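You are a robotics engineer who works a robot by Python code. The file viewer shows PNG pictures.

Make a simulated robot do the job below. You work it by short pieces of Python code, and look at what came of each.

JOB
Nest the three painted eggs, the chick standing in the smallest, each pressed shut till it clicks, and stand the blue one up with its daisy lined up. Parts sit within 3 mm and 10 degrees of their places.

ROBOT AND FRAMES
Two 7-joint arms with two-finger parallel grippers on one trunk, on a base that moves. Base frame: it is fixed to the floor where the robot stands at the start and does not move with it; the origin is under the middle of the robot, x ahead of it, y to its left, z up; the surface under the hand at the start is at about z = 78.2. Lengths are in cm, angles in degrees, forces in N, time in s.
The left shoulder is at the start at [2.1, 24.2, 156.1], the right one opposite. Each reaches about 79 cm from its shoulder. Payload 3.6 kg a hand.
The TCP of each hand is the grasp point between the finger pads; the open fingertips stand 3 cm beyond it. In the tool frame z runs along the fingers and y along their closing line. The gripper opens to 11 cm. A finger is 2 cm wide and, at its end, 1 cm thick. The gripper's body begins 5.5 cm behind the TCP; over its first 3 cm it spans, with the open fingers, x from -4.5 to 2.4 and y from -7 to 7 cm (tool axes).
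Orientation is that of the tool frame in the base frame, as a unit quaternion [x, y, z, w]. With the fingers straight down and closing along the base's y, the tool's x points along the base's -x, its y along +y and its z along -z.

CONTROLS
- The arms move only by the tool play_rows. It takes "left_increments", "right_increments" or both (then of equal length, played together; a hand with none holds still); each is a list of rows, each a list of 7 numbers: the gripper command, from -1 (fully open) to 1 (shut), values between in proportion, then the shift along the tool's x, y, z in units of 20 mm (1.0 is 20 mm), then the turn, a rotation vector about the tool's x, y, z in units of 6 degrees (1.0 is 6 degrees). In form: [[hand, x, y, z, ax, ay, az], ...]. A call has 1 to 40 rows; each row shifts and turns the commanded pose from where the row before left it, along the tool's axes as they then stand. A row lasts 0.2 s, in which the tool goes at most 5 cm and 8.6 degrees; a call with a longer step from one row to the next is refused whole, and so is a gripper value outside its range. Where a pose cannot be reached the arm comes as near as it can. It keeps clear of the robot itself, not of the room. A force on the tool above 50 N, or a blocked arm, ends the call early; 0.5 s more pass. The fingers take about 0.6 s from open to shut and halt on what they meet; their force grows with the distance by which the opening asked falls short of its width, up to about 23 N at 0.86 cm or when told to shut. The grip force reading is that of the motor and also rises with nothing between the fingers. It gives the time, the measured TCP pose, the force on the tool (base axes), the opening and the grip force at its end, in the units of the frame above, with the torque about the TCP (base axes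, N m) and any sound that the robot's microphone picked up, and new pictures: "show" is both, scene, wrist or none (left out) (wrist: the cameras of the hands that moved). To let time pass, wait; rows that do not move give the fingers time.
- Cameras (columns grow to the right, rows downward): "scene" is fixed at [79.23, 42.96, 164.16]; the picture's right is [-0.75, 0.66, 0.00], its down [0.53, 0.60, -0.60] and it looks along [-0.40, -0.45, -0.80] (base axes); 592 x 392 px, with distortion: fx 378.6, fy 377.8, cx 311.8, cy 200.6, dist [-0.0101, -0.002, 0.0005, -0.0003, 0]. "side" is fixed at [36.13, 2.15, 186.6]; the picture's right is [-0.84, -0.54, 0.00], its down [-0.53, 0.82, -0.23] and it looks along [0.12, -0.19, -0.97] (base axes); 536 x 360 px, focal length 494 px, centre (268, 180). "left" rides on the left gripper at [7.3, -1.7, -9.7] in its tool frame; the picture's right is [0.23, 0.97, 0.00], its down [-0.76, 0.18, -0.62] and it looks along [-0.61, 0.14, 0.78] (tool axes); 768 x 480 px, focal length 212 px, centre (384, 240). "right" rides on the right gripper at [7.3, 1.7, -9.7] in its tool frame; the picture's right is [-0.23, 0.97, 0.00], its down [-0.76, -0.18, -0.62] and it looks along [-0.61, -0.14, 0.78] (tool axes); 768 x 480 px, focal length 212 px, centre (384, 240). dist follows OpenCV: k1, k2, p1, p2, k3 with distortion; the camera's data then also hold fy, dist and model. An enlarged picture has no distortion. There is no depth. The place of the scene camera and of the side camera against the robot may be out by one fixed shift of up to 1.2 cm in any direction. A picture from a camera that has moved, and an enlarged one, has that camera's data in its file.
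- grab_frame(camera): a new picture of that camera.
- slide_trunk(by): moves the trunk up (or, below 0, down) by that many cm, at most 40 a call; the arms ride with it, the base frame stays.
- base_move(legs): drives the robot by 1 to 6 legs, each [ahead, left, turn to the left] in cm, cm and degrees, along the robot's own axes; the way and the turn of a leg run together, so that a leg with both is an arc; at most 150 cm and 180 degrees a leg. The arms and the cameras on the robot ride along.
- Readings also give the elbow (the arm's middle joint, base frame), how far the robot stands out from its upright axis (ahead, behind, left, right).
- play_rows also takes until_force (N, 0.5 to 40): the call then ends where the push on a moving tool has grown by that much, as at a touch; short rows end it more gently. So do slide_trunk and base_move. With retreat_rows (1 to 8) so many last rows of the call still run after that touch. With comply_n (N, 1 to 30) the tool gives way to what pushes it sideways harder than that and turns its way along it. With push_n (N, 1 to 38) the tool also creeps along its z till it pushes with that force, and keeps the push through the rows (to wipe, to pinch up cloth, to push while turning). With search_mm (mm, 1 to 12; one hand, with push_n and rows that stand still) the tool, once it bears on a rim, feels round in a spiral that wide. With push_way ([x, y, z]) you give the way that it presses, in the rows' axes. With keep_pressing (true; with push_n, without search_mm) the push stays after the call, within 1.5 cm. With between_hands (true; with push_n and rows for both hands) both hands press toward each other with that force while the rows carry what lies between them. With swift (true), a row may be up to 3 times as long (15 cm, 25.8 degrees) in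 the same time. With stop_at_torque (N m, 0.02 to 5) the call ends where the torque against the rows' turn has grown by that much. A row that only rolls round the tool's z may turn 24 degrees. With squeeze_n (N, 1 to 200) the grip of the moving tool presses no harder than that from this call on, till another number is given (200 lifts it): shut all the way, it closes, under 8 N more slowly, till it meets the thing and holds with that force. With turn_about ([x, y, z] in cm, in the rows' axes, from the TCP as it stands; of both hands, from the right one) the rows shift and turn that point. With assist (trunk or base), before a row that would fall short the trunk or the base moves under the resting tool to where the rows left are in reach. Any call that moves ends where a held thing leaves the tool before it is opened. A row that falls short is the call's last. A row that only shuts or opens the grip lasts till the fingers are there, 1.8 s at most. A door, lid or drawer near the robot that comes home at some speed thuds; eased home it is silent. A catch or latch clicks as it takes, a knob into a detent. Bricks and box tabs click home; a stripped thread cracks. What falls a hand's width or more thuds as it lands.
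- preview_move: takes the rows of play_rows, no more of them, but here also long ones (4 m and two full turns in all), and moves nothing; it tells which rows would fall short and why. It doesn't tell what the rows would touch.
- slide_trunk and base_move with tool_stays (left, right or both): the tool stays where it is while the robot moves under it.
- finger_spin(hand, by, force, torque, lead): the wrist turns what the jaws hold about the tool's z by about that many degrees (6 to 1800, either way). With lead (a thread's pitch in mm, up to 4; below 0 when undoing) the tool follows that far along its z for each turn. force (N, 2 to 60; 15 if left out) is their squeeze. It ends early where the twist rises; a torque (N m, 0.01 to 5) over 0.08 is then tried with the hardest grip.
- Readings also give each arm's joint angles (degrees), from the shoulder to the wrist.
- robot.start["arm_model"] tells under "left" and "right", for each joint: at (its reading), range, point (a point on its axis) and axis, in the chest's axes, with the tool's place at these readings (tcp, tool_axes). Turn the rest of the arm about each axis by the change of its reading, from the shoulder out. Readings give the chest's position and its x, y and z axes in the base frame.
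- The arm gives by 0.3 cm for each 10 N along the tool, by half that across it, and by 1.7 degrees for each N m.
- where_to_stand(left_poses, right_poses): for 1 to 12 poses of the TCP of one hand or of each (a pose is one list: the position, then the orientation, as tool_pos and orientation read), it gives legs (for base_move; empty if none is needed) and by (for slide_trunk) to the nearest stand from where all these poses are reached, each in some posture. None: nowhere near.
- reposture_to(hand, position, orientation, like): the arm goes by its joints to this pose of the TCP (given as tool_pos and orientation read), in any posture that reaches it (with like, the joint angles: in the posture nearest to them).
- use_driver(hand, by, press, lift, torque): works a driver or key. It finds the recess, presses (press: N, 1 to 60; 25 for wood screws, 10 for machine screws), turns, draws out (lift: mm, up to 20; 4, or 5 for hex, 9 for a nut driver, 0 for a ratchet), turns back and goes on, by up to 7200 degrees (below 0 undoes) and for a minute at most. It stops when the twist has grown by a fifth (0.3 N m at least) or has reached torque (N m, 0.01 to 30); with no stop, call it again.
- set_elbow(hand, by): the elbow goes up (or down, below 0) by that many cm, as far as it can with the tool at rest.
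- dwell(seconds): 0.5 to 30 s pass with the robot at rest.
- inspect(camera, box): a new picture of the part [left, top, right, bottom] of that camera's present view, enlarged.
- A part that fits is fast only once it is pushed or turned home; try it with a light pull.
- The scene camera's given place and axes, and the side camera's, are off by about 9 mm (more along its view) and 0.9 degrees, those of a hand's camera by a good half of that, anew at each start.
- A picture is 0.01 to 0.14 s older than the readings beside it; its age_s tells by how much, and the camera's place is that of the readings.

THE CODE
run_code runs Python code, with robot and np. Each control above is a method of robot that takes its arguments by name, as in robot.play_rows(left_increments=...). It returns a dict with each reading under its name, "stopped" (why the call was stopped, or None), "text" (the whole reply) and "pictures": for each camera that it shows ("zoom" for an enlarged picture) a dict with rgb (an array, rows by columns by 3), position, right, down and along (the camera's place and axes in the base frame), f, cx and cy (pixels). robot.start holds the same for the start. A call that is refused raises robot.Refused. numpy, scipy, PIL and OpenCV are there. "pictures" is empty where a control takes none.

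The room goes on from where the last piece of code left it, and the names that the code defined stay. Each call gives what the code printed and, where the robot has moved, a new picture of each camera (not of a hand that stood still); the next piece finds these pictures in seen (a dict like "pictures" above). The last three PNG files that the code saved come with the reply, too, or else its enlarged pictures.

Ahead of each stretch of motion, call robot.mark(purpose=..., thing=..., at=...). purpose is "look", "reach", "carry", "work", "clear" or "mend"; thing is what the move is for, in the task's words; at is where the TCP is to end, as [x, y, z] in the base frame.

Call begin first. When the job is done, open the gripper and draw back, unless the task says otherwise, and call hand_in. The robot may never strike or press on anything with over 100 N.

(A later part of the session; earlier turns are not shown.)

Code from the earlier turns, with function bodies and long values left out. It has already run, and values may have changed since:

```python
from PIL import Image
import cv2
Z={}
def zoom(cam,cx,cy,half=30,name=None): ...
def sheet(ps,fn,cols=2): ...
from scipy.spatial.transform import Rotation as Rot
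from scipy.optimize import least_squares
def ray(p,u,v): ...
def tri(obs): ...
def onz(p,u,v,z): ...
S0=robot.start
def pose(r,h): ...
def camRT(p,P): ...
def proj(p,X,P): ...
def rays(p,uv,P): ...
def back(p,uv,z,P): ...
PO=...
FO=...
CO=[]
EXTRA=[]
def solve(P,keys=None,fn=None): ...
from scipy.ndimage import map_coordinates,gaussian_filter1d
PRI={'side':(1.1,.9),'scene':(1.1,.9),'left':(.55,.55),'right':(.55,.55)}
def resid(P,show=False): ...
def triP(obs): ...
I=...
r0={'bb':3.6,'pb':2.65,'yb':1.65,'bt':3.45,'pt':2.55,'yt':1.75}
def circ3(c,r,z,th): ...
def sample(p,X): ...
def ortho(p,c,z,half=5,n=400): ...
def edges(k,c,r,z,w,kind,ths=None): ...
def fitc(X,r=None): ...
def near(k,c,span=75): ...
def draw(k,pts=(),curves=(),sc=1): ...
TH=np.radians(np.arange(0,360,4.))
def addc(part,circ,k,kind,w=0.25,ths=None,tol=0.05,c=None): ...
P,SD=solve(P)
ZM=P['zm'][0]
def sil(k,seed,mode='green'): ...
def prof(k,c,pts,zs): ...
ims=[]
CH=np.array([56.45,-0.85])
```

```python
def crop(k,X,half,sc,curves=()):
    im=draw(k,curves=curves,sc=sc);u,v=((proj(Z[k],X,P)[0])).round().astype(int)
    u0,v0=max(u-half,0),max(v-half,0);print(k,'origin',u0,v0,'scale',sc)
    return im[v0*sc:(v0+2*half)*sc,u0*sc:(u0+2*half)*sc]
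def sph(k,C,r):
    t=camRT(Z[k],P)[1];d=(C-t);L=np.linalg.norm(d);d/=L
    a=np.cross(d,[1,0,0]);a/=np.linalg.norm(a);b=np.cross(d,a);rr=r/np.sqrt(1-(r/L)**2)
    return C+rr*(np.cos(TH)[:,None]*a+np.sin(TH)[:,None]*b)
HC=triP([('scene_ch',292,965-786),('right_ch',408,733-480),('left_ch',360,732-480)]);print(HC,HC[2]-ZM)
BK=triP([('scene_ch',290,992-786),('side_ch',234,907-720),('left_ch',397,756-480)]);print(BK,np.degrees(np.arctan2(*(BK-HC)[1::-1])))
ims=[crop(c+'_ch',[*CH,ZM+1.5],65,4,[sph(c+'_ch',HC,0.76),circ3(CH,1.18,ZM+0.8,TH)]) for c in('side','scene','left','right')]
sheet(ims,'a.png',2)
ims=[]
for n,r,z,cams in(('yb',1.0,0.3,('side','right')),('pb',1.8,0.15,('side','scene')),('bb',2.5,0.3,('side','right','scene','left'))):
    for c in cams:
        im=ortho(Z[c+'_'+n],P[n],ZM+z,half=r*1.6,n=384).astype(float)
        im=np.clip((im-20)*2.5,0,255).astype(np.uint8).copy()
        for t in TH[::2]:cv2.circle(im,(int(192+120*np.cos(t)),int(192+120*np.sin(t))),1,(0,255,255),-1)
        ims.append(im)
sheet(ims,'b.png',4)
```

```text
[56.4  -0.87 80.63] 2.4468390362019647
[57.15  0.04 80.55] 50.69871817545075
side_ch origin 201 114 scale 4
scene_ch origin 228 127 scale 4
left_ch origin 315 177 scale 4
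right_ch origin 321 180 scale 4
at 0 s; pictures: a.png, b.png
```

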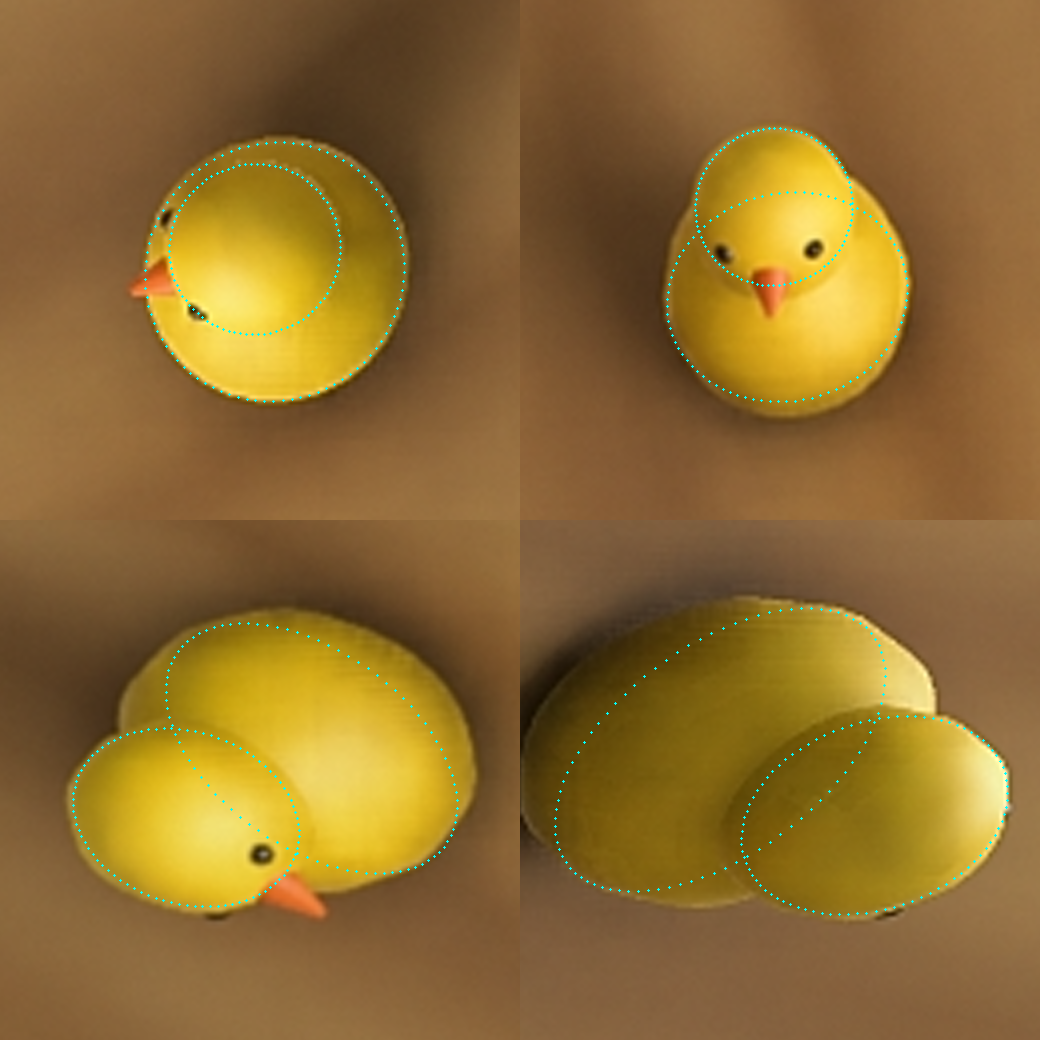

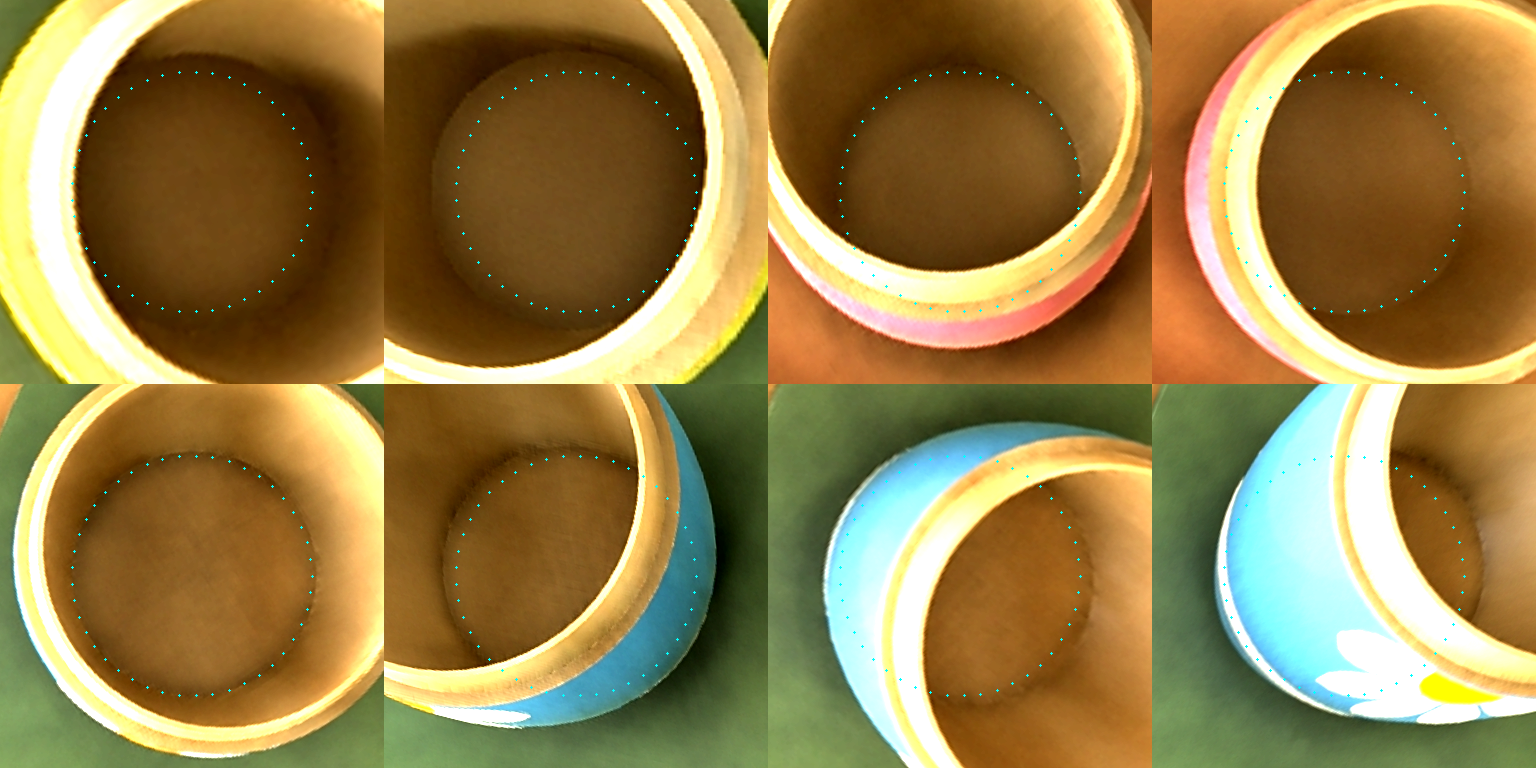

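```python
for c in('side','scene','left','right'):
    Z[c+'_0']=dict(S0['pictures'][c],cam=c)
for n,a,b in [('purple',(114,140),(166,265)),('rose',(156,116),(163,231)),('blue',(92,101),(117,278)),('green',(132,77),(118,240)),('candle',(28,217),(200,389)),('block1',(132,173),(196,296)),('block2',(184,141),(186,241)),('card',(82,165),(170,336)),('card2',(48,103),(24,315))]:
    print(n,triP([('side_0',*a),('scene_0',*b)]))
print('eggcard',triP([('right_0',313,229),('scene_0',151,129)]),triP([('right_0',126,203),('scene_0',148,63)]),triP([('right_0',36,347),('scene_0',75,2)]))
print('eggs',triP([('right_0',233,34),('scene_0',247,88)]),triP([('right_0',263,195),('scene_0',176,102)]))
R0=Rot.from_quat([0,1,0,0])
def ori(yaw): return Rot.from_euler('z',yaw,degrees=True)*R0
def ps_(x,y,z,yaw=0): return [float(x),float(y),float(z)]+ori(yaw).as_quat().tolist()
T={'ch':(56.4,-.87,83.3),'yb':(*P['yb'],84.3),'yt':(*P['yt'],82.3),'pb':(*P['pb'],85),'pt':(*P['pt'],82.3),'bb':(*P['bb'],86),'bt':(*P['bt'],82)}
def wts(**k):
    try:
        r=robot.where_to_stand(**k);print({a:b for a,b in r.items() if a not in('pictures','text')}, r['text'])
    except robot.Refused as e:print('refused',e)
yaws={'ch':45,'yb':0,'yt':0,'pb':20,'pt':-10,'bb':0,'bt':-10}
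wts(right_poses=[ps_(*v,yaws[k]) for k,v in T.items()])
wts(right_poses=[ps_(*v,yaws[k]) for k,v in T.items() if k!='pb'])
wts(right_poses=[ps_(*v,yaws[k]) for k,v in T.items() if k!='pb'],left_poses=[ps_(*T['pb'],-20)])
wts(right_poses=[ps_(*v,yaws[k]) for k,v in T.items() if k not in('pb','pt')])
wts(left_poses=[ps_(*v,-30) for k,v in T.items()])
```

```text
purple [79.24 -6.34 91.78]
rose [ 75.47 -15.17  90.91]
blue [ 88.36 -10.74  91.29]
green [ 84.28 -19.29  91.59]
candle [87.52 16.48 84.09]
block1 [77.6  -3.53 77.7 ]
block2 [ 71.43 -15.93  80.87]
card [87.16  1.34 79.38]
card2 [98.4  -7.07 96.75]
eggcard [ 58.19 -63.    79.  ] [  40.88 -101.1    78.27] [  54.32 -106.45  104.36]
eggs [ 23.17 -57.64  80.85] [ 45.95 -67.88  80.91]
{'stopped': None, 'legs': [[37.5, 22.5, 0.0], [0.0, 0.0, 15.0]], 'by': -30.0} legs: [[37.5, 22.5, 0.0], [0.0, 0.0, 15.0]]
by: -30.0
{'stopped': None, 'legs': [[22.5, 0.0, 0.0]], 'by': -30.0} legs: [[22.5, 0.0, 0.0]]
by: -30.0
{'stopped': None, 'legs': [[22.5, 7.5, 0.0], [0.0, 0.0, -30.0]], 'by': -40.0} legs: [[22.5, 7.5, 0.0], [0.0, 0.0, -30.0]]
by: -40.0
{'stopped': None, 'legs': [[7.5, 0.0, 0.0]], 'by': -40.0} legs: [[7.5, 0.0, 0.0]]
by: -40.0
{'stopped': None, 'legs': [[7.5, -7.5, 0.0], [0.0, 0.0, -30.0]], 'by': -60.0} legs: [[7.5, -7.5, 0.0], [0.0, 0.0, -30.0]]
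by: -60.0
at 0 s; pictures: scene, side
```

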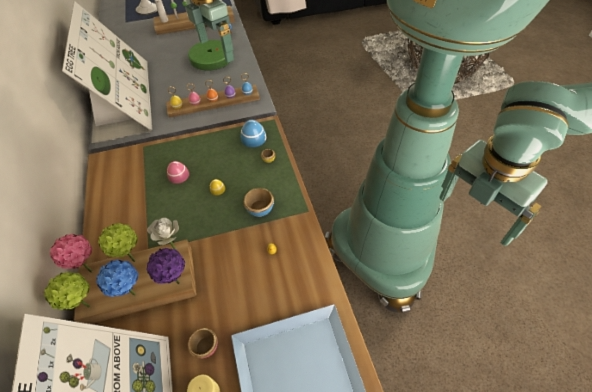

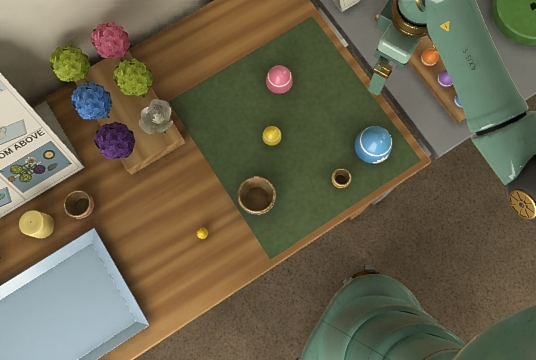

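```python
r=robot.inspect(camera='scene',box=[180,0,592,330]);Z['scene_rob']=dict(r['pictures']['zoom'],cam='scene')
cv=[circ3([-.4,0],rr,z,np.radians(np.arange(0,360,1.))) for rr,z in[(27,8),(15,60),(15,78),(10,100),(12,125)]]
Image.fromarray(draw('scene_rob',curves=cv,sc=2)).save('a.png')
Image.fromarray(draw('side_0',curves=cv,sc=2)).save('b.png')
E=back(Z['side_0'],[[430,160],[132,359]],78.0,P);print(E)
ea=(E[1]-E[0])[:2];ea/=np.linalg.norm(ea);en=np.array([ea[1],-ea[0]]);print(ea,en,E[0,:2]@en,np.degrees(np.arctan2(en[1],en[0])))
print('legs',back(Z['left_0'],[[215,18],[430,188]],0,P))
print('wall',back(Z['left_0'],[[640,0],[410,222]],0,P))
print('cab',back(Z['scene_0'],[[272,22],[385,0],[385,92],[363,40]],0,P))
```

```text
[[ 22.45 -42.14  78.  ]
 [ 54.07  28.54  78.  ]]
[0.41 0.91] [ 0.91 -0.41] 37.701027398852794 -24.106518575256107
legs [[ 29.5  -38.56   0.  ]
 [ 78.69  73.75  -0.  ]]
wall [[-14.84 124.76  -0.  ]
 [105.95  69.5    0.  ]]
cab [[-101.08 -214.51    0.  ]
 [-200.44 -176.31    0.  ]
 [-100.93  -87.26    0.  ]
 [-137.63 -143.46    0.  ]]
at 0 s; pictures: a.png, b.png
```

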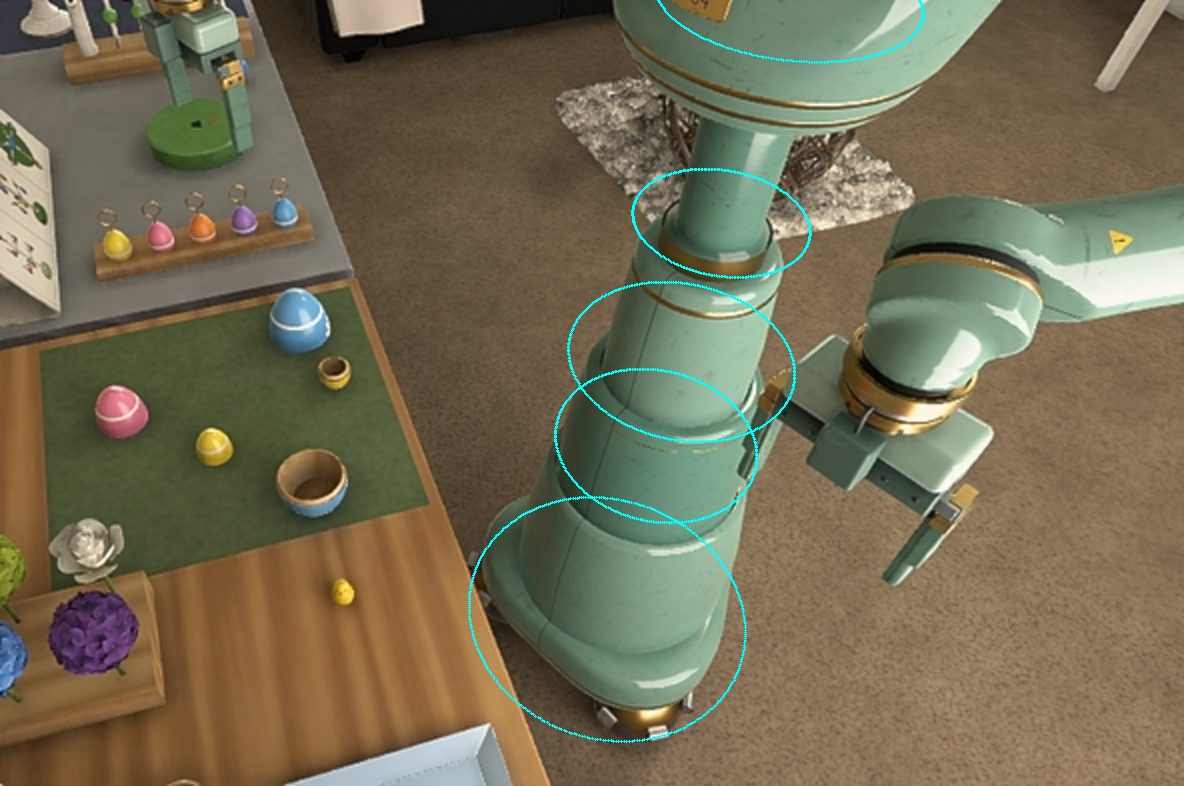

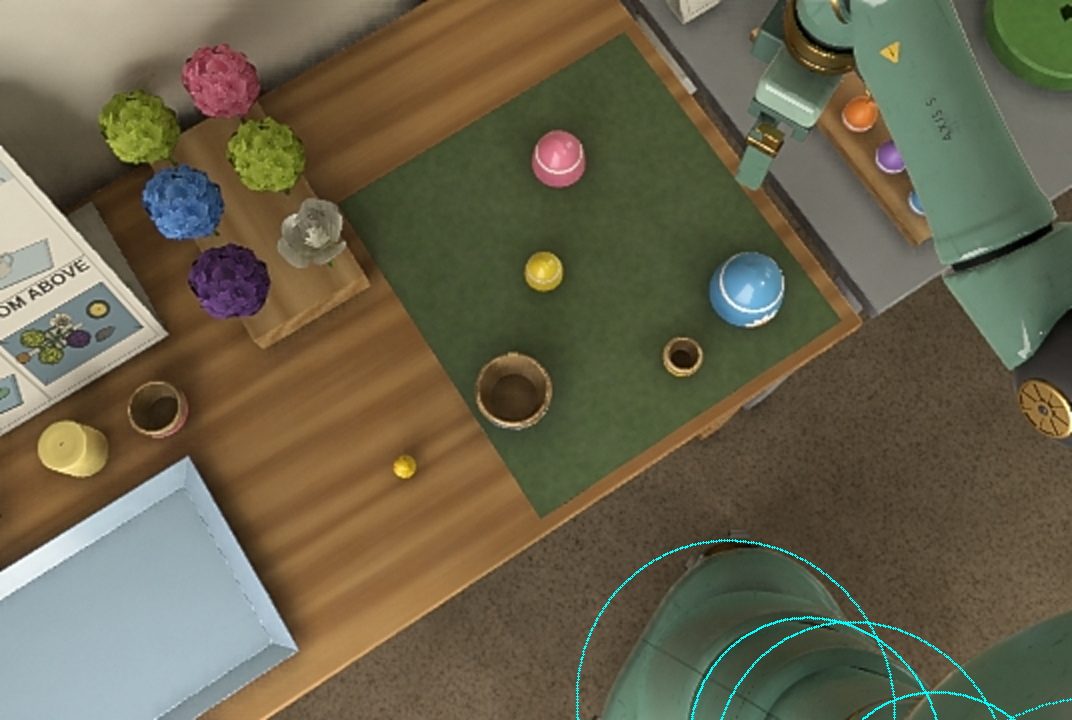

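```python
AM=S0['arm_model']
def fk(h,q):
    m=AM[h];R=np.eye(3);t=np.zeros(3);pts=[]
    for i in range(7):
        a=np.array(m['axis'][i]);p=np.array(m['point'][i]);pts.append(R@p+t)
        Ri=Rot.from_rotvec(a/np.linalg.norm(a)*np.radians(q[i]-m['at'][i])).as_matrix()
        t=R@(p-Ri@p)+t;R=R@Ri
    return R@np.array(m['tcp'])+t,R@np.array(m['tool_axes']).T,np.array(pts)
def ik(h,X,Rm,q0,stand,w=0.01):
    Rs=Rot.from_euler('z',stand[2],degrees=True).as_matrix();c=np.array([stand[0]+.4,stand[1],156.15+stand[3]])
    Xl=Rs.T@(np.array(X)-c);Rl=Rs.T@Rm;rg=np.array(AM[h]['range'])
    def f(q):
        t,R,_=fk(h,q);return np.r_[t-Xl,30*Rot.from_matrix(R.T@Rl).as_rotvec(),w*(q-q0)]
    s=least_squares(f,np.clip(q0,rg[:,0]+3.1,rg[:,1]-3.1),bounds=(rg[:,0]+3,rg[:,1]-3))
    return s.x,np.linalg.norm(s.fun[:6]),fk(h,s.x)[2]@Rs.T+c
yaws={'ch':40,'yb':-40,'yt':-30,'pb':0,'pt':-30,'bb':-24,'bt':-30}
for n_,a_,hd,by in[(18,36,0,-30),(17,33,0,-30),(17,33,0,-33),(17,30,0,-35),(18,33,-10,-38),(17,30,10,-28)]:
    xy=n_*en+a_*ea;st=(*xy,hd,by);print('stand',np.array(st))
    q=np.array(AM['right']['at'])
    for k in['ch','yb','yt','pb','pt','bb','bt']:
        q,e,pts=ik('right',T[k],ori(yaws[k]).as_matrix(),q,st);print('  ',k,q.round(0),'err %.2f'%e,'elbow',pts[3].round(0))
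```

```text
stand [ 31.13  25.51   0.   -30.  ]
   ch [-15.   2.   4. 124. 127. 142.  83.] err 0.02 elbow [28.  0. 95.]
   yb [-16.   1.  71. 116. 140. 143. 100.] err 0.02 elbow [26. -2. 96.]
   yt [  5.   8.  52.  97. 130. 135. 107.] err 0.01 elbow [38. -5. 96.]
   pb [ 37. -20.  19.  64. 114. 117. 133.] err 0.03 elbow [ 53.  11. 104.]
   pt [ 26.  28.  56.  55. 135. 112. 113.] err 0.02 elbow [ 47. -15. 103.]
   bb [-20.   4.  31. 129. 133. 150. 120.] err 0.03 elbow [26. -3. 96.]
   bt [-18.  18.  73.  89. 160. 125.  99.] err 0.03 elbow [ 25. -11.  99.]
stand [ 29.    23.18   0.   -30.  ]
   ch [-11.  -0.  -0. 121. 124. 143.  84.] err 0.02 elbow [28. -1. 95.]
   yb [-15.  -2.  67. 120. 137. 144. 102.] err 0.02 elbow [24. -2. 96.]
   yt [  7.   5.  49.  98. 127. 136. 109.] err 0.01 elbow [37. -6. 96.]
   pb [ 42. -20.  20.  53. 116. 111. 141.] err 0.05 elbow [ 53.   9. 106.]
   pt [ 27.  25.  53.  58. 134. 114. 115.] err 0.01 elbow [ 45. -16. 103.]
   bb [-17.   5.  25. 129. 130. 151. 123.] err 0.03 elbow [25. -5. 96.]
   bt [-18.  15.  69.  95. 158. 127. 102.] err 0.02 elbow [ 23. -12.  98.]
stand [ 29.    23.18   0.   -33.  ]
   ch [ -8.  12.  -8. 126. 126. 155.  89.] err 0.03 elbow [30. -7. 92.]
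   yb [-19.   2.  65. 124. 134. 155.  99.] err 0.02 elbow [22. -5. 93.]
   yt [  5.  10.  45. 102. 124. 147. 106.] err 0.01 elbow [36. -8. 93.]
   pb [ 42. -19.  16.  59. 114. 120. 136.] err 0.04 elbow [ 53.   9. 103.]
   pt [ 27.  25.  51.  64. 131. 123. 111.] err 0.01 elbow [ 45. -16. 100.]
   bb [-19.  15.  21. 133. 132. 161. 127.] err 0.04 elbow [ 24. -10.  94.]
   bt [-21.  17.  69.  99. 158. 134. 101.] err 0.03 elbow [ 22. -13.  96.]
stand [ 27.77  20.44   0.   -35.  ]
   ch [ -1.  20. -19. 126. 129. 161.  98.] err 0.04 elbow [ 33. -13.  91.]
   yb [-25.   4.  58. 131. 134. 161. 106.] err 0.02 elbow [18. -8. 92.]
   yt [  1.  14.  36. 107. 124. 156. 111.] err 0.01 elbow [ 33. -13.  91.]
   pb [ 46. -19.  11.  54. 117. 122. 141.] err 0.06 elbow [ 53.   6. 103.]
   pt [ 23.  24.  45.  72. 131. 133. 112.] err 0.02 elbow [ 43. -18.  97.]
   bb [-18.  26.  12. 136. 141. 161. 145.] err 0.04 elbow [ 24. -18.  94.]
   bt [-27.  17.  64. 108. 161. 137. 108.] err 0.03 elbow [ 18. -15.  95.]
stand [ 29.91  22.77 -10.   -38.  ]
   ch [ 13.  28. -32. 126. 143. 161. 106.] err 0.05 elbow [ 34. -16.  91.]
   yb [-27.  22.  46. 129. 147. 161. 120.] err 0.02 elbow [ 15. -13.  92.]
   yt [  6.  26.  19. 104. 138. 157. 121.] err 0.02 elbow [ 31. -17.  91.]
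   pb [ 49. -19.  -6.  50. 127. 127. 142.] err 0.07 elbow [ 54.   5. 101.]
   pt [ 32.  28.  25.  64. 140. 132. 117.] err 0.02 elbow [ 41. -20.  97.]
   bb [ -6.  39.  -0. 134. 153. 161. 152.] err 0.04 elbow [ 25. -21.  94.]
   bt [-22.  29.  53. 105. 161. 143. 108.] err 0.03 elbow [ 17. -17.  93.]
stand [ 27.77  20.44  10.   -28.  ]
   ch [-16.  -9.   9. 122. 125. 133.  89.] err 0.02 elbow [28.  0. 98.]
   yb [-19. -11.  76. 121. 147. 133. 109.] err 0.02 elbow [25. -2. 98.]
   yt [ -0.   3.  58. 102. 134. 131. 115.] err 0.01 elbow [36. -7. 97.]
   pb [ 38. -17.  26.  60. 115. 111. 141.] err 0.04 elbow [ 53.   8. 106.]
   pt [ 16.  23.  64.  67. 137. 116. 115.] err 0.02 elbow [ 45. -16. 102.]
   bb [-15. -15.  42. 131. 124. 141. 114.] err 0.03 elbow [28.  2. 98.]
   bt [-18.   6.  84.  97. 156. 124.  97.] err 0.02 elbow [ 26. -11.  99.]
at 0 s; pictures: none, as the robot has not moved
```

```python
for h in('left','right'):
    q=np.array(AM[h]['at']);X,Rm=pose(S0,h)
    for by in(-10,-15,-20,-25,-30):
        q,e,pts=ik(h,X,Rm,q,(-.4,0,0,by));print(h,by,q.round(0),round(e,2),pts[3].round(0))
print(back(Z['left_0'],[[427,265],[428,280],[436,292]],80,P),back(Z['left_0'],[[428,280]],90,P))
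a=zoom('left',430,270,60);b=zoom('right',690,250,48)
sheet([a,b],'a.png',2)
```

```text
left -10 [  31.   60.  -41.  113.  102. -115.   79.] 0.01 [ 13.  50. 132.]
left -15 [  38.   63.  -43.  116.  113. -122.   85.] 0.01 [ 14.  51. 130.]
left -20 [  48.   65.  -45.  118.  124. -128.   91.] 0.01 [ 14.  52. 128.]
left -25 [  59.   66.  -49.  118.  135. -135.   98.] 0.01 [ 15.  52. 125.]
left -30 [  71.   67.  -54.  117.  148. -142.  104.] 0.01 [ 16.  52. 123.]
right -10 [ 38. -13.  47.  98.  81. 149.  66.] 0.05 [ 22. -19. 123.]
right -15 [ 49. -17.  55. 102.  66. 149.  55.] 0.01 [ 26. -17. 122.]
right -20 [ 59. -20.  60. 104.  55. 149.  49.] 0.01 [ 29. -16. 122.]
right -25 [ 67. -20.  60. 104.  42. 155.  40.] 0.02 [ 30. -16. 121.]
right -30 [ 75. -20.  60. 103.  30. 159.  33.] 0.02 [ 31. -16. 120.]
[[69.73 54.84 80.  ]
 [75.87 57.51 80.  ]
 [80.84 62.2  80.  ]] [[65.26 51.71 90.  ]]
at 0 s; pictures: a.png
```

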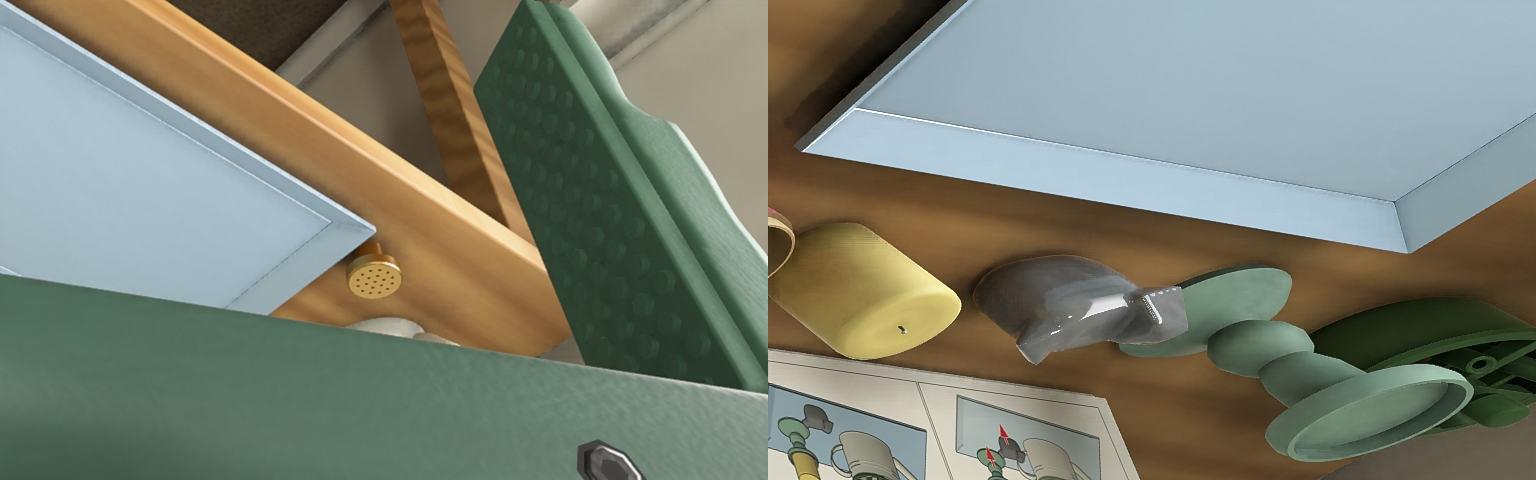

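```python
def brief(r,h='right'):
    global LAST
    LAST=r
    skip=('left_' if h=='right' else 'zzz',)
    print('\n'.join(l for l in r['text'].split('\n') if not l.startswith(skip)))
robot.mark(purpose='reach',thing='chick',at=[56.4,-0.9,88.0])
r=robot.base_move(legs=[[30.5,24.5,0]]);brief(r,'both')
```

```text
time_s: 3.7
left_tool_pos: [66.92, 58.47, 113.97]
left_orientation: [-0.003, 1.0, 0.0, 0.0]
left_force: [-0.2, 0.3, 1.2]
left_wrist_torque: [-0.03, 0.01, 0.04]
left_gripper_width: 10.99
left_gripper_force: 0.1
left_joint angles: [20.1, 51.5, -39.6, 101.9, 84.2, -103.1, 65.7]
left_elbow: [41.64, 72.1, 137.03]
right_tool_pos: [71.0, -15.62, 113.26]
right_orientation: [-0.002, 1.0, 0.0, -0.001]
right_force: [0.2, 0.0, -0.4]
right_wrist_torque: [0.03, 0.0, 0.01]
right_gripper_width: 11.0
right_gripper_force: 0.0
right_joint angles: [20.4, 1.1, 29.6, 86.5, 122.3, 132.1, 100.9]
right_elbow: [45.76, -1.49, 127.79]
trunk travel left (down, up): [-67.4, 8.9]
robot x, y, heading: [30.89, 24.31, 0.3]
stands out: [45.3, 32.5, 55.4, 47.4]
chest position: [30.88, 24.71, 156.11]
chest axes: [[1.0, 0.0061, -0.0027], [-0.0061, 1.0, -0.0006], [0.0027, 0.0007, 1.0]]
at 4 s; pictures: scene, right, left, side
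```

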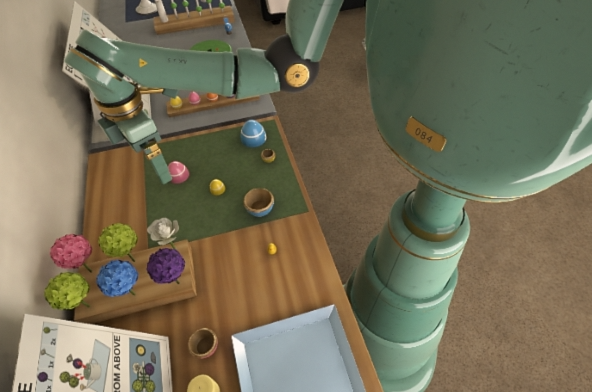

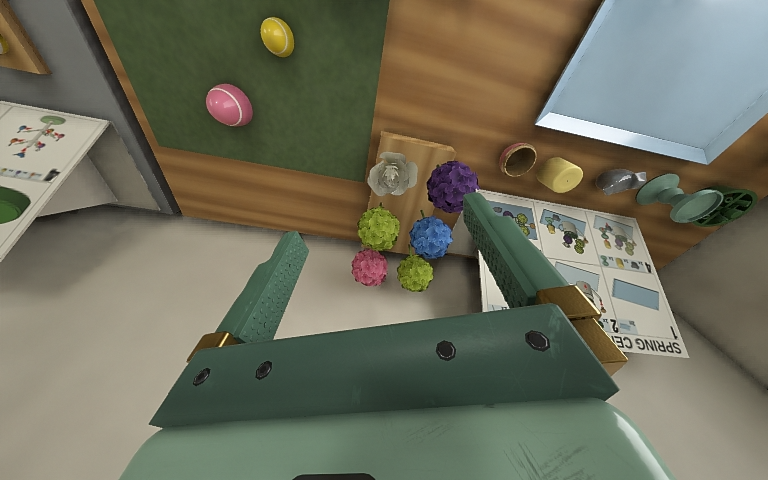

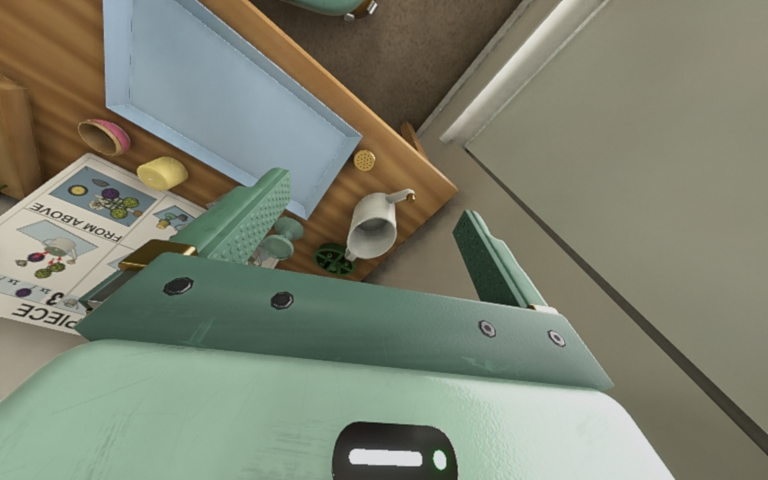

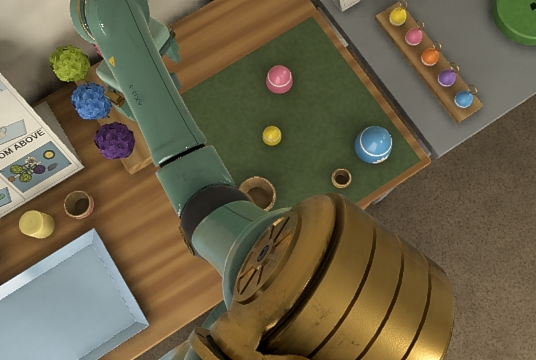

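```python
SZ={'side':(536,360),'scene':(592,392),'left':(768,480),'right':(768,480)}
def look(cam,X,name,rad=None,half=None):
    p=dict(robot.grab_frame(camera=cam)['pictures'][cam],cam=cam)
    u,v=proj(p,X,P)[0];W,H=SZ[cam]
    if half is None:
        half=H/12
        if rad:
            Q=proj(p,np.array(X)+rad*np.r_[np.eye(3),-np.eye(3)],P)
            half=max(half,1.25*abs(Q[:,1]-v).max(),1.25*abs(Q[:,0]-u).max()*H/W)
    half=min(int(np.ceil(half/5)*5),H//2);hw=half*W/H
    if not(-hw<u<W+hw and -half<v<H+half): print(name,'out of view');return None
    u=np.clip(round(u),hw,W-hw);v=np.clip(round(v),half,H-half)
    q=zoom(cam,u,v,half,name);q['cam']=cam
    if cam in('left','right'):q['tool']=pose(LAST,cam)
    return q
def check(part,circ,k,kind,w=0.3,ths=None,c=None,z=None):
    r,z0=P[circ];c=P[part] if c is None else c;z=z0+P['zm'][0] if z is None else z
    X=edges(k,c,r,z,w,kind,ths);x,e=fitc(X)
    X=edges(k,x[:2],x[2],z,max(w*.6,.15) if kind!='white' else w,kind,ths);x,e=fitc(X)
    print(k,circ,'centre',x[:2],'d',x[:2]-c,'r %.3f (%.3f)'%(x[2],r),'n',(abs(e)<.04).sum(),len(e));return x
ims=[]
for cam,n in(('right','pb'),('left','pb')):
    k=cam+'1_'+n;look(cam,[*P[n],ZM+2.5],k,3.3);x=check(n,n+'_in',k,'up');ims.append(draw(k,curves=[circ3(P[n],P[n+'_in'][0],P[n+'_in'][1]+ZM,TH)]))
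for n in('yt','pt'):
    k='right1_'+n;look('right',[*P[n],ZM+1.5],k,3.3);check(n,n+'_band',k,'white',.45,near(k,P[n]));check(n,n+'_base',k,'green',.35,near(k,P[n]));ims.append(draw(k,curves=[circ3(P[n],P[n+'_band'][0],P[n+'_band'][1]+ZM,TH)]))
sheet(ims,'a.png',2)
ims=[]
for cam,n in(('right','t1'),('right','m3'),('left','t1')):
    k=cam+'1_'+n;look(cam,P[n],k);print(k,proj(Z[k],P[n],P),proj(Z[k],P['u1'],P));ims.append(Z[k])
sheet(ims,'b.png',2)
```

```text
right1_pb pb_in centre [82.13  8.34] d [-0.11 -0.06] r 2.627 (2.631) n 55 55
left1_pb pb_in centre [82.2   8.22] d [-0.04 -0.19] r 2.634 (2.631) n 41 41
right1_yt yt_band centre [ 55.63 -27.8 ] d [-0.04 -0.05] r 1.786 (1.777) n 38 38
right1_yt yt_base centre [ 55.62 -27.8 ] d [-0.05 -0.05] r 2.169 (2.170) n 38 38
right1_pt pt_band centre [ 61.47 -40.18] d [-0.02 -0.01] r 2.552 (2.565) n 38 38
right1_pt pt_base centre [ 61.46 -40.21] d [-0.03 -0.04] r 3.118 (3.125) n 38 38
right1_t1 [[386.07 245.01]] [[475.37 170.07]]
right1_m3 [[384.28 244.52]] [[2731.37   44.07]]
left1_t1 [[388.51 243.46]] [[523.57 223.46]]
at 4 s; pictures: a.png, b.png
```

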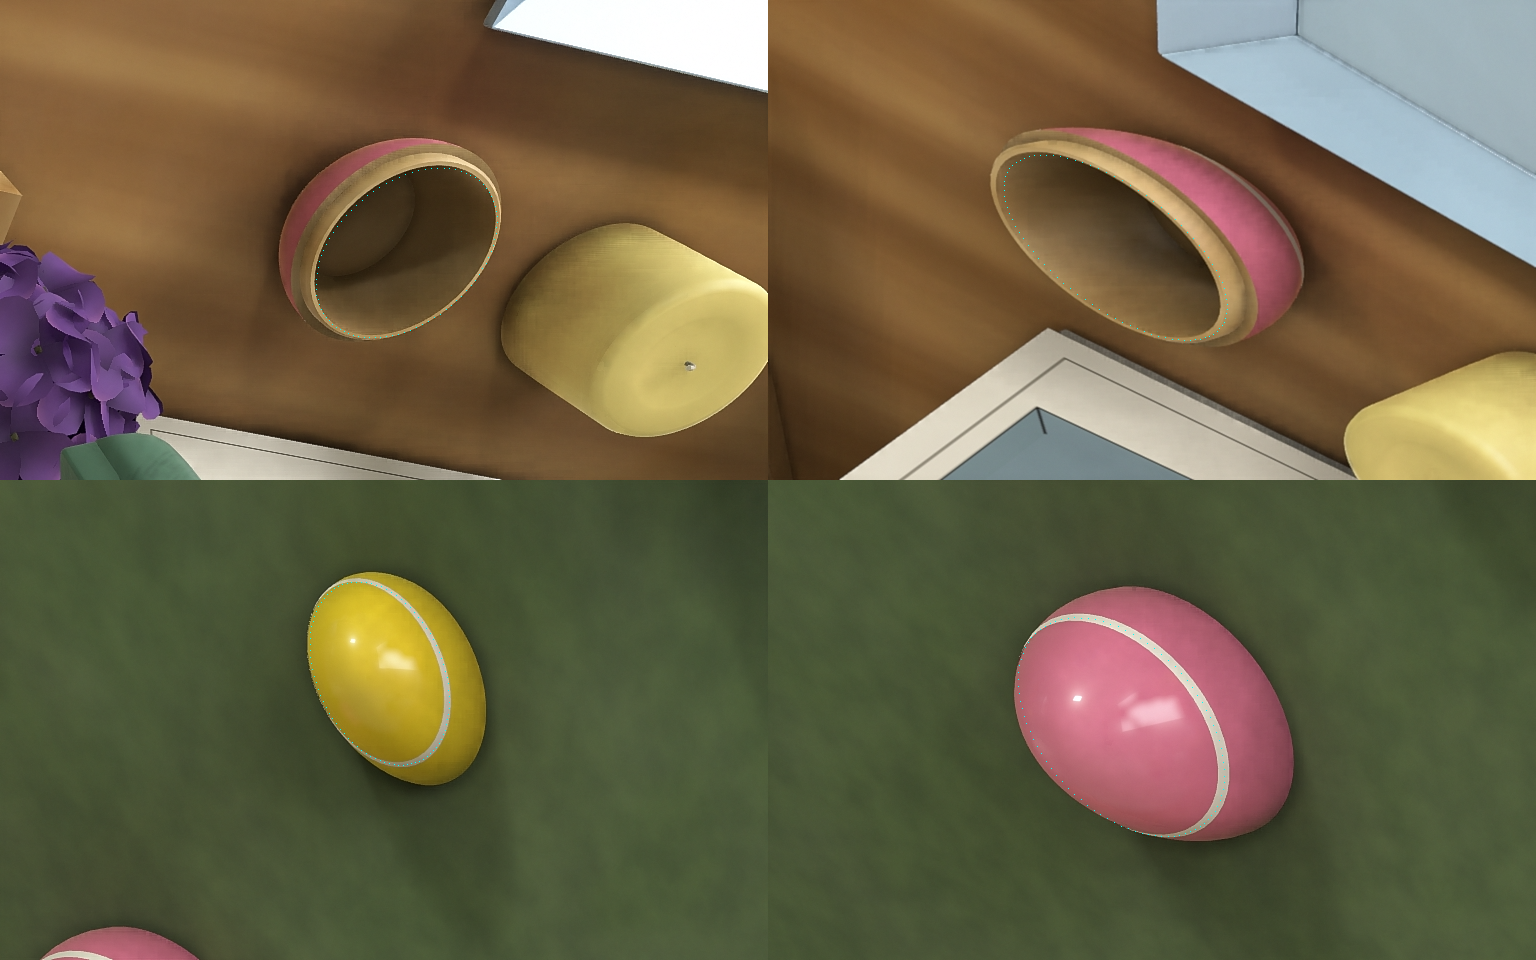

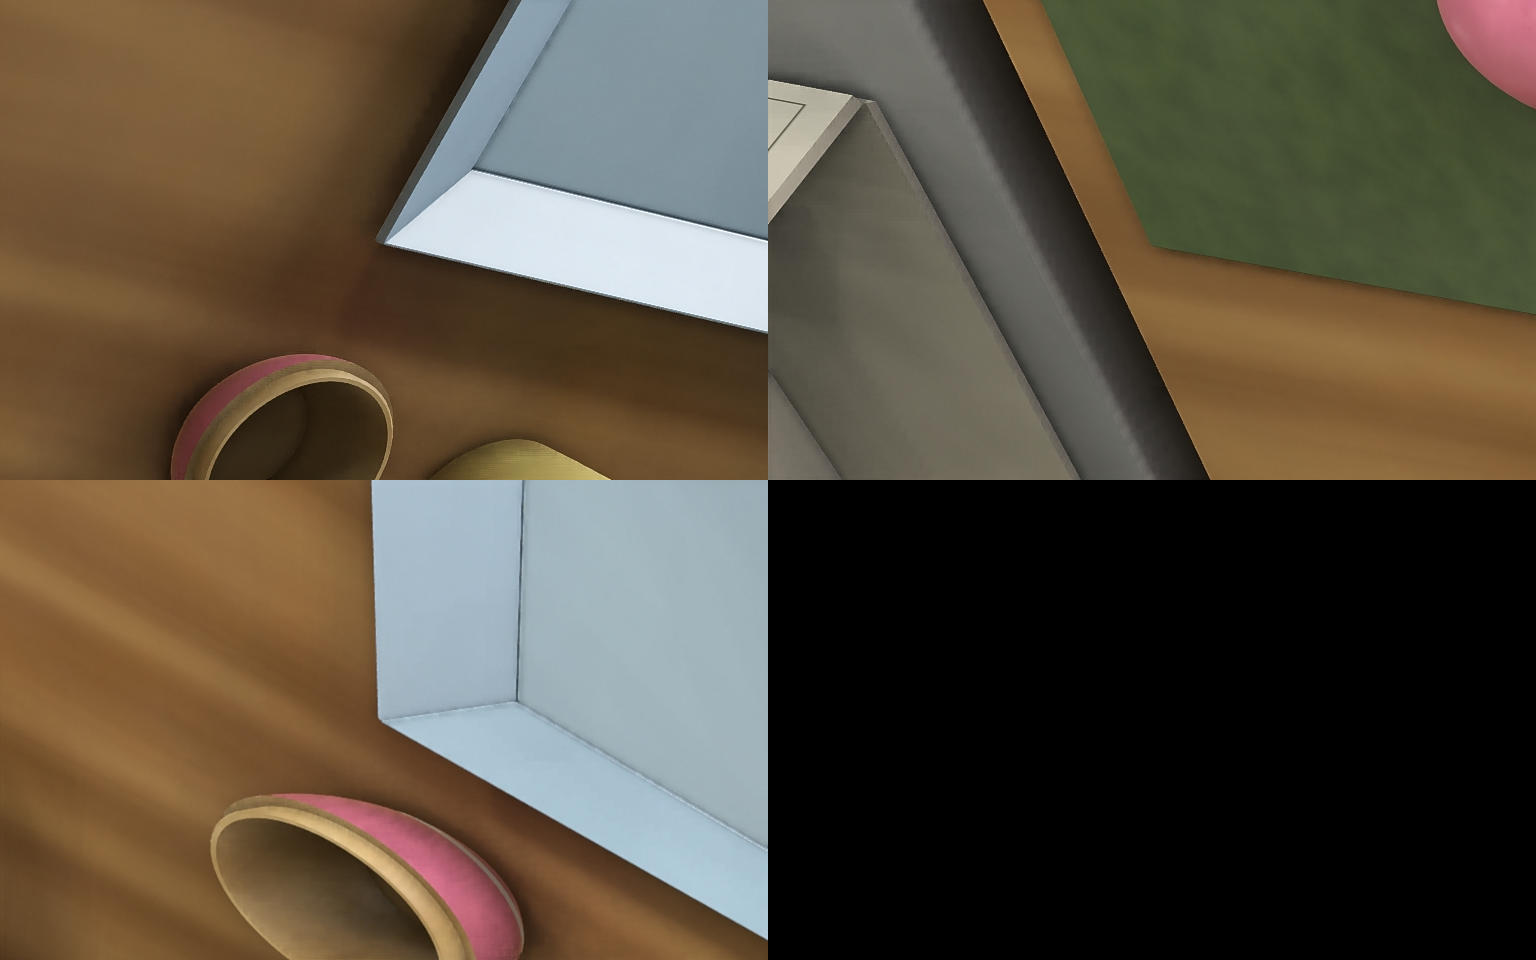

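```python
addc('pb','pb_in','right1_pb','up',.25);addc('pb','pb_in','left1_pb','up',.3)
for n in('yt','pt'):
    k='right1_'+n;addc(n,n+'_band',k,'white',.45,near(k,P[n]));addc(n,n+'_base',k,'green',.3,near(k,P[n]))
PO+=[('t1','right1_t1',383,244),('u1','right1_t1',473,169),('m3','right1_m3',1152-768,246),('t1','left1_t1',379,719-480),('u1','left1_t1',517,701-480)]
P,SD=solve(P);ZM=P['zm'][0]
for k in['cam_right','fing','zm','bb','pb','pb_in','yb','yb_in','yt','pt','bt']:print(k,P[k],SD[k])
HC=triP([('scene_ch',292,965-786),('right_ch',408,733-480),('left_ch',360,732-480)]);print(HC)
def G(w): return float(np.clip(1-2*w/11,-1,1))
def plan(way,yaw=None,w=None,v=3.5,vr=7.0,blend=3.0,start=None,Rend=None,wspan=(0,.7),rspan=(0,1),nmin=2):
    X0,Ra=start or pose(LAST,'right');Ra=Rot.from_matrix(Ra)
    Rb=Rend if Rend is not None else (Ra if yaw is None else ori(yaw))
    W=[X0]+[np.array(x,float) for x in way];pts=[W[0]]
    for i in range(1,len(W)-1):
        a,b,c=W[i-1],W[i],W[i+1];bl=blend[i-1] if hasattr(blend,'__len__') else blend
        la,lc=np.linalg.norm(a-b),np.linalg.norm(c-b)
        p=b+(a-b)*min(bl/la,.5);q=b+(c-b)*min(bl/lc,.5)
        pts+=[(1-t)**2*p+2*t*(1-t)*b+t*t*q for t in np.linspace(0,1,15)]
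    pts=np.array(pts+[W[-1]]);s=np.r_[0,np.cumsum(np.linalg.norm(np.diff(pts,axis=0),axis=1)+1e-9)]
    dR=(Ra.inv()*Rb).as_rotvec()
    for n in range(nmin,41):
        t=(np.arange(n)+.5)/n;vel=np.minimum(1,np.minimum(t,1-t)/.3);u=np.cumsum(vel)/vel.sum()
        ur=np.clip((u-rspan[0])/(rspan[1]-rspan[0]),0,1)
        if np.diff(np.r_[0,u]).max()*s[-1]<=v and np.diff(np.r_[0,ur]).max()*np.degrees(np.linalg.norm(dR))<=vr:break
    rows=[];X,R=X0,Ra;w1=GW if w is None else w
    for a,b in zip(u,ur):
        Xn=np.array([np.interp(a*s[-1],s,pts[:,i]) for i in range(3)]);Rn=Ra*Rot.from_rotvec(dR*b)
        g=G(w1 if a>=wspan[0] else GW)
        rows.append([g,*(R.inv().apply(Xn-X)/2),*(np.degrees((R.inv()*Rn).as_rotvec())/6)]);X,R=Xn,Rn
    return [[float(x) for x in r] for r in rows]
def play(rows,**k):
    global GW
    r=robot.play_rows(right_increments=rows,**k);GW=(1-rows[-1][0])*5.5;brief(r);return r
def prev(rows): print(len(rows),robot.preview_move(right_increments=rows)['text'])
GW=11.
rows=plan([[HC[0],HC[1],116]],yaw=45,w=3.5);prev(rows)
robot.mark(purpose='reach',thing='chick',at=[float(HC[0]),float(HC[1]),116.])
r=play(rows)
```

```text
cam_right [ 0.47 -1.17 -0.15 -0.09 -0.53  0.75] [0.02 0.09 0.19 0.06 0.03 0.03]
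fing [0.99 5.73 2.97] [0.02 0.07 0.14]
zm [78.39] [0.18]
bb [ 50.45 -13.74] [0.1  0.04]
pb [81.97  8.35] [0.1  0.04]
pb_in [2.62 3.62] [0.01 0.03]
yb [ 37.11 -27.17] [0.1  0.04]
yb_in [1.68 2.86] [0.01 0.03]
yt [ 55.46 -27.7 ] [0.1  0.04]
pt [ 61.28 -40.1 ] [0.1  0.04]
bt [ 34.95 -38.01] [0.1  0.04]
[56.22 -0.86 80.88]
10 every row is in reach
time_s: 6.0
right_tool_pos: [56.1, -1.01, 115.97]
right_orientation: [-0.384, 0.923, -0.001, -0.001]
right_force: [0.1, 0.1, 0.2]
right_wrist_torque: [-0.03, -0.01, 0.04]
right_gripper_width: 3.53
right_gripper_force: 0.1
right_joint angles: [-12.6, 4.1, 0.6, 128.4, 117.8, 155.6, 70.9]
right_elbow: [28.81, -1.85, 125.24]
right joints allow a turn about the tool's z of: [20.0, -290.0]
trunk travel left (down, up): [-67.4, 8.9]
robot x, y, heading: [30.87, 24.3, 0.4]
stands out: [42.1, 32.5, 55.3, 31.7]
chest position: [30.74, 24.57, 155.98]
chest axes: [[1.0, 0.0061, -0.0021], [-0.0061, 1.0, 0.0], [0.0021, 0.0, 1.0]]
at 6 s; pictures: scene, right, side
```

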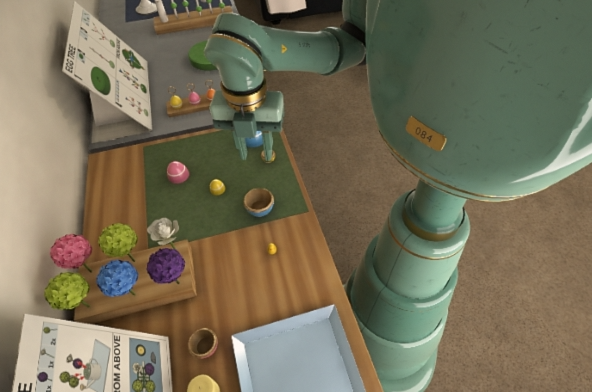

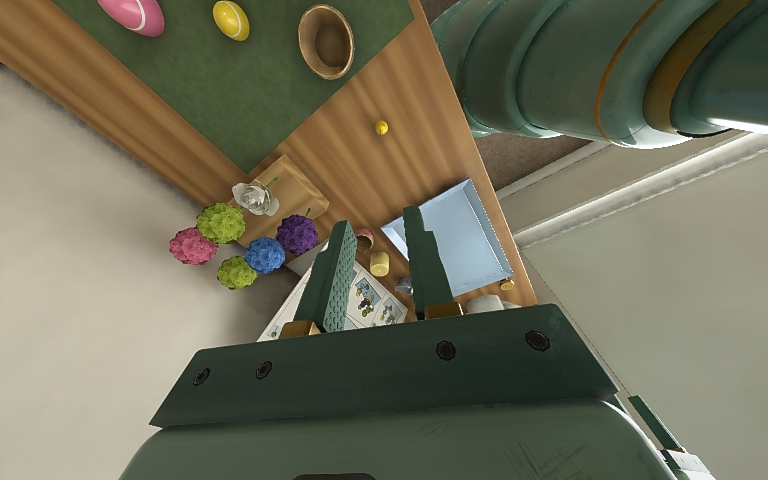

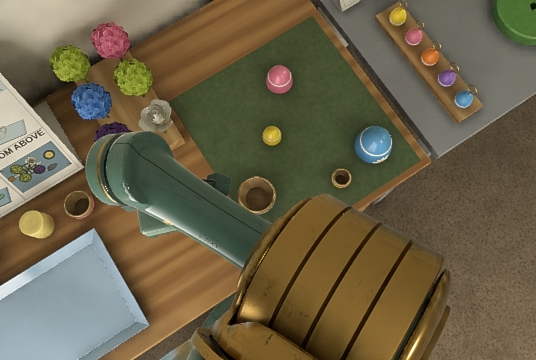

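```python
k='right2_bb';look('right',[*P['bb'],ZM+3.5],k,4.3);check('bb','bb_in',k,'up');addc('bb','bb_in',k,'up',.25)
k='right2_yt';n='yt';look('right',[*P[n],ZM+1.5],k,2.3);check(n,n+'_band',k,'white',.45,near(k,P[n]));check(n,n+'_base',k,'green',.35,near(k,P[n]))
addc(n,n+'_band',k,'white',.45,near(k,P[n]));addc(n,n+'_base',k,'green',.35,near(k,P[n]))
ims=[]
for n in('t1','t2','m4','m1'):
    k='right2_'+n;look('right',P[n],k);print(k,proj(Z[k],P[n],P));ims.append(Z[k])
sheet(ims,'b.png',2)
look('right',HC,'right2_ch')
robot.mark(purpose='reach',thing='chick',at=[float(HC[0]),float(HC[1]),87.])
r=robot.slide_trunk(by=-29,tool_stays='left');brief(r,'both')
```

```text
right2_bb bb_in centre [ 50.48 -13.98] d [ 0.04 -0.24] r 3.631 (3.624) n 46 46
right2_yt yt_band centre [ 55.52 -27.97] d [ 0.06 -0.27] r 1.786 (1.772) n 38 38
right2_yt yt_base centre [ 55.52 -27.98] d [ 0.05 -0.28] r 2.169 (2.157) n 38 38
right2_t1 [[385.89 244.5 ]]
right2_t2 [[389.38 242.5 ]]
right2_m4 [[388.63 244.3 ]]
right2_m1 [[387.61 119.9 ]]
time_s: 10.8
left_tool_pos: [66.89, 58.45, 114.06]
left_orientation: [-0.003, 1.0, 0.001, 0.0]
left_force: [0.1, 0.3, -0.5]
left_wrist_torque: [-0.02, 0.03, -0.02]
left_gripper_width: 10.99
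left_gripper_force: 0.1
left_joint angles: [68.9, 70.4, -47.3, 124.1, 148.2, -141.6, 106.3]
left_elbow: [47.41, 77.54, 123.15]
right_tool_pos: [56.07, -0.88, 86.95]
right_orientation: [-0.383, 0.924, -0.001, 0.0]
right_force: [0.2, -1.0, -0.1]
right_wrist_torque: [0.01, 0.01, -0.04]
right_gripper_width: 3.53
right_gripper_force: 0.1
right_joint angles: [-13.4, 3.0, 1.5, 133.1, 118.4, 153.9, 71.2]
right_elbow: [28.75, -1.28, 96.27]
trunk travel left (down, up): [-38.4, 37.9]
robot x, y, heading: [30.87, 24.3, 0.4]
stands out: [41.8, 32.5, 60.3, 31.6]
chest position: [33.63, 24.55, 127.08]
chest axes: [[0.9965, 0.0061, -0.0829], [-0.0061, 1.0, -0.0001], [0.0829, 0.0006, 0.9966]]
at 11 s; pictures: scene, right, side, b.png
```

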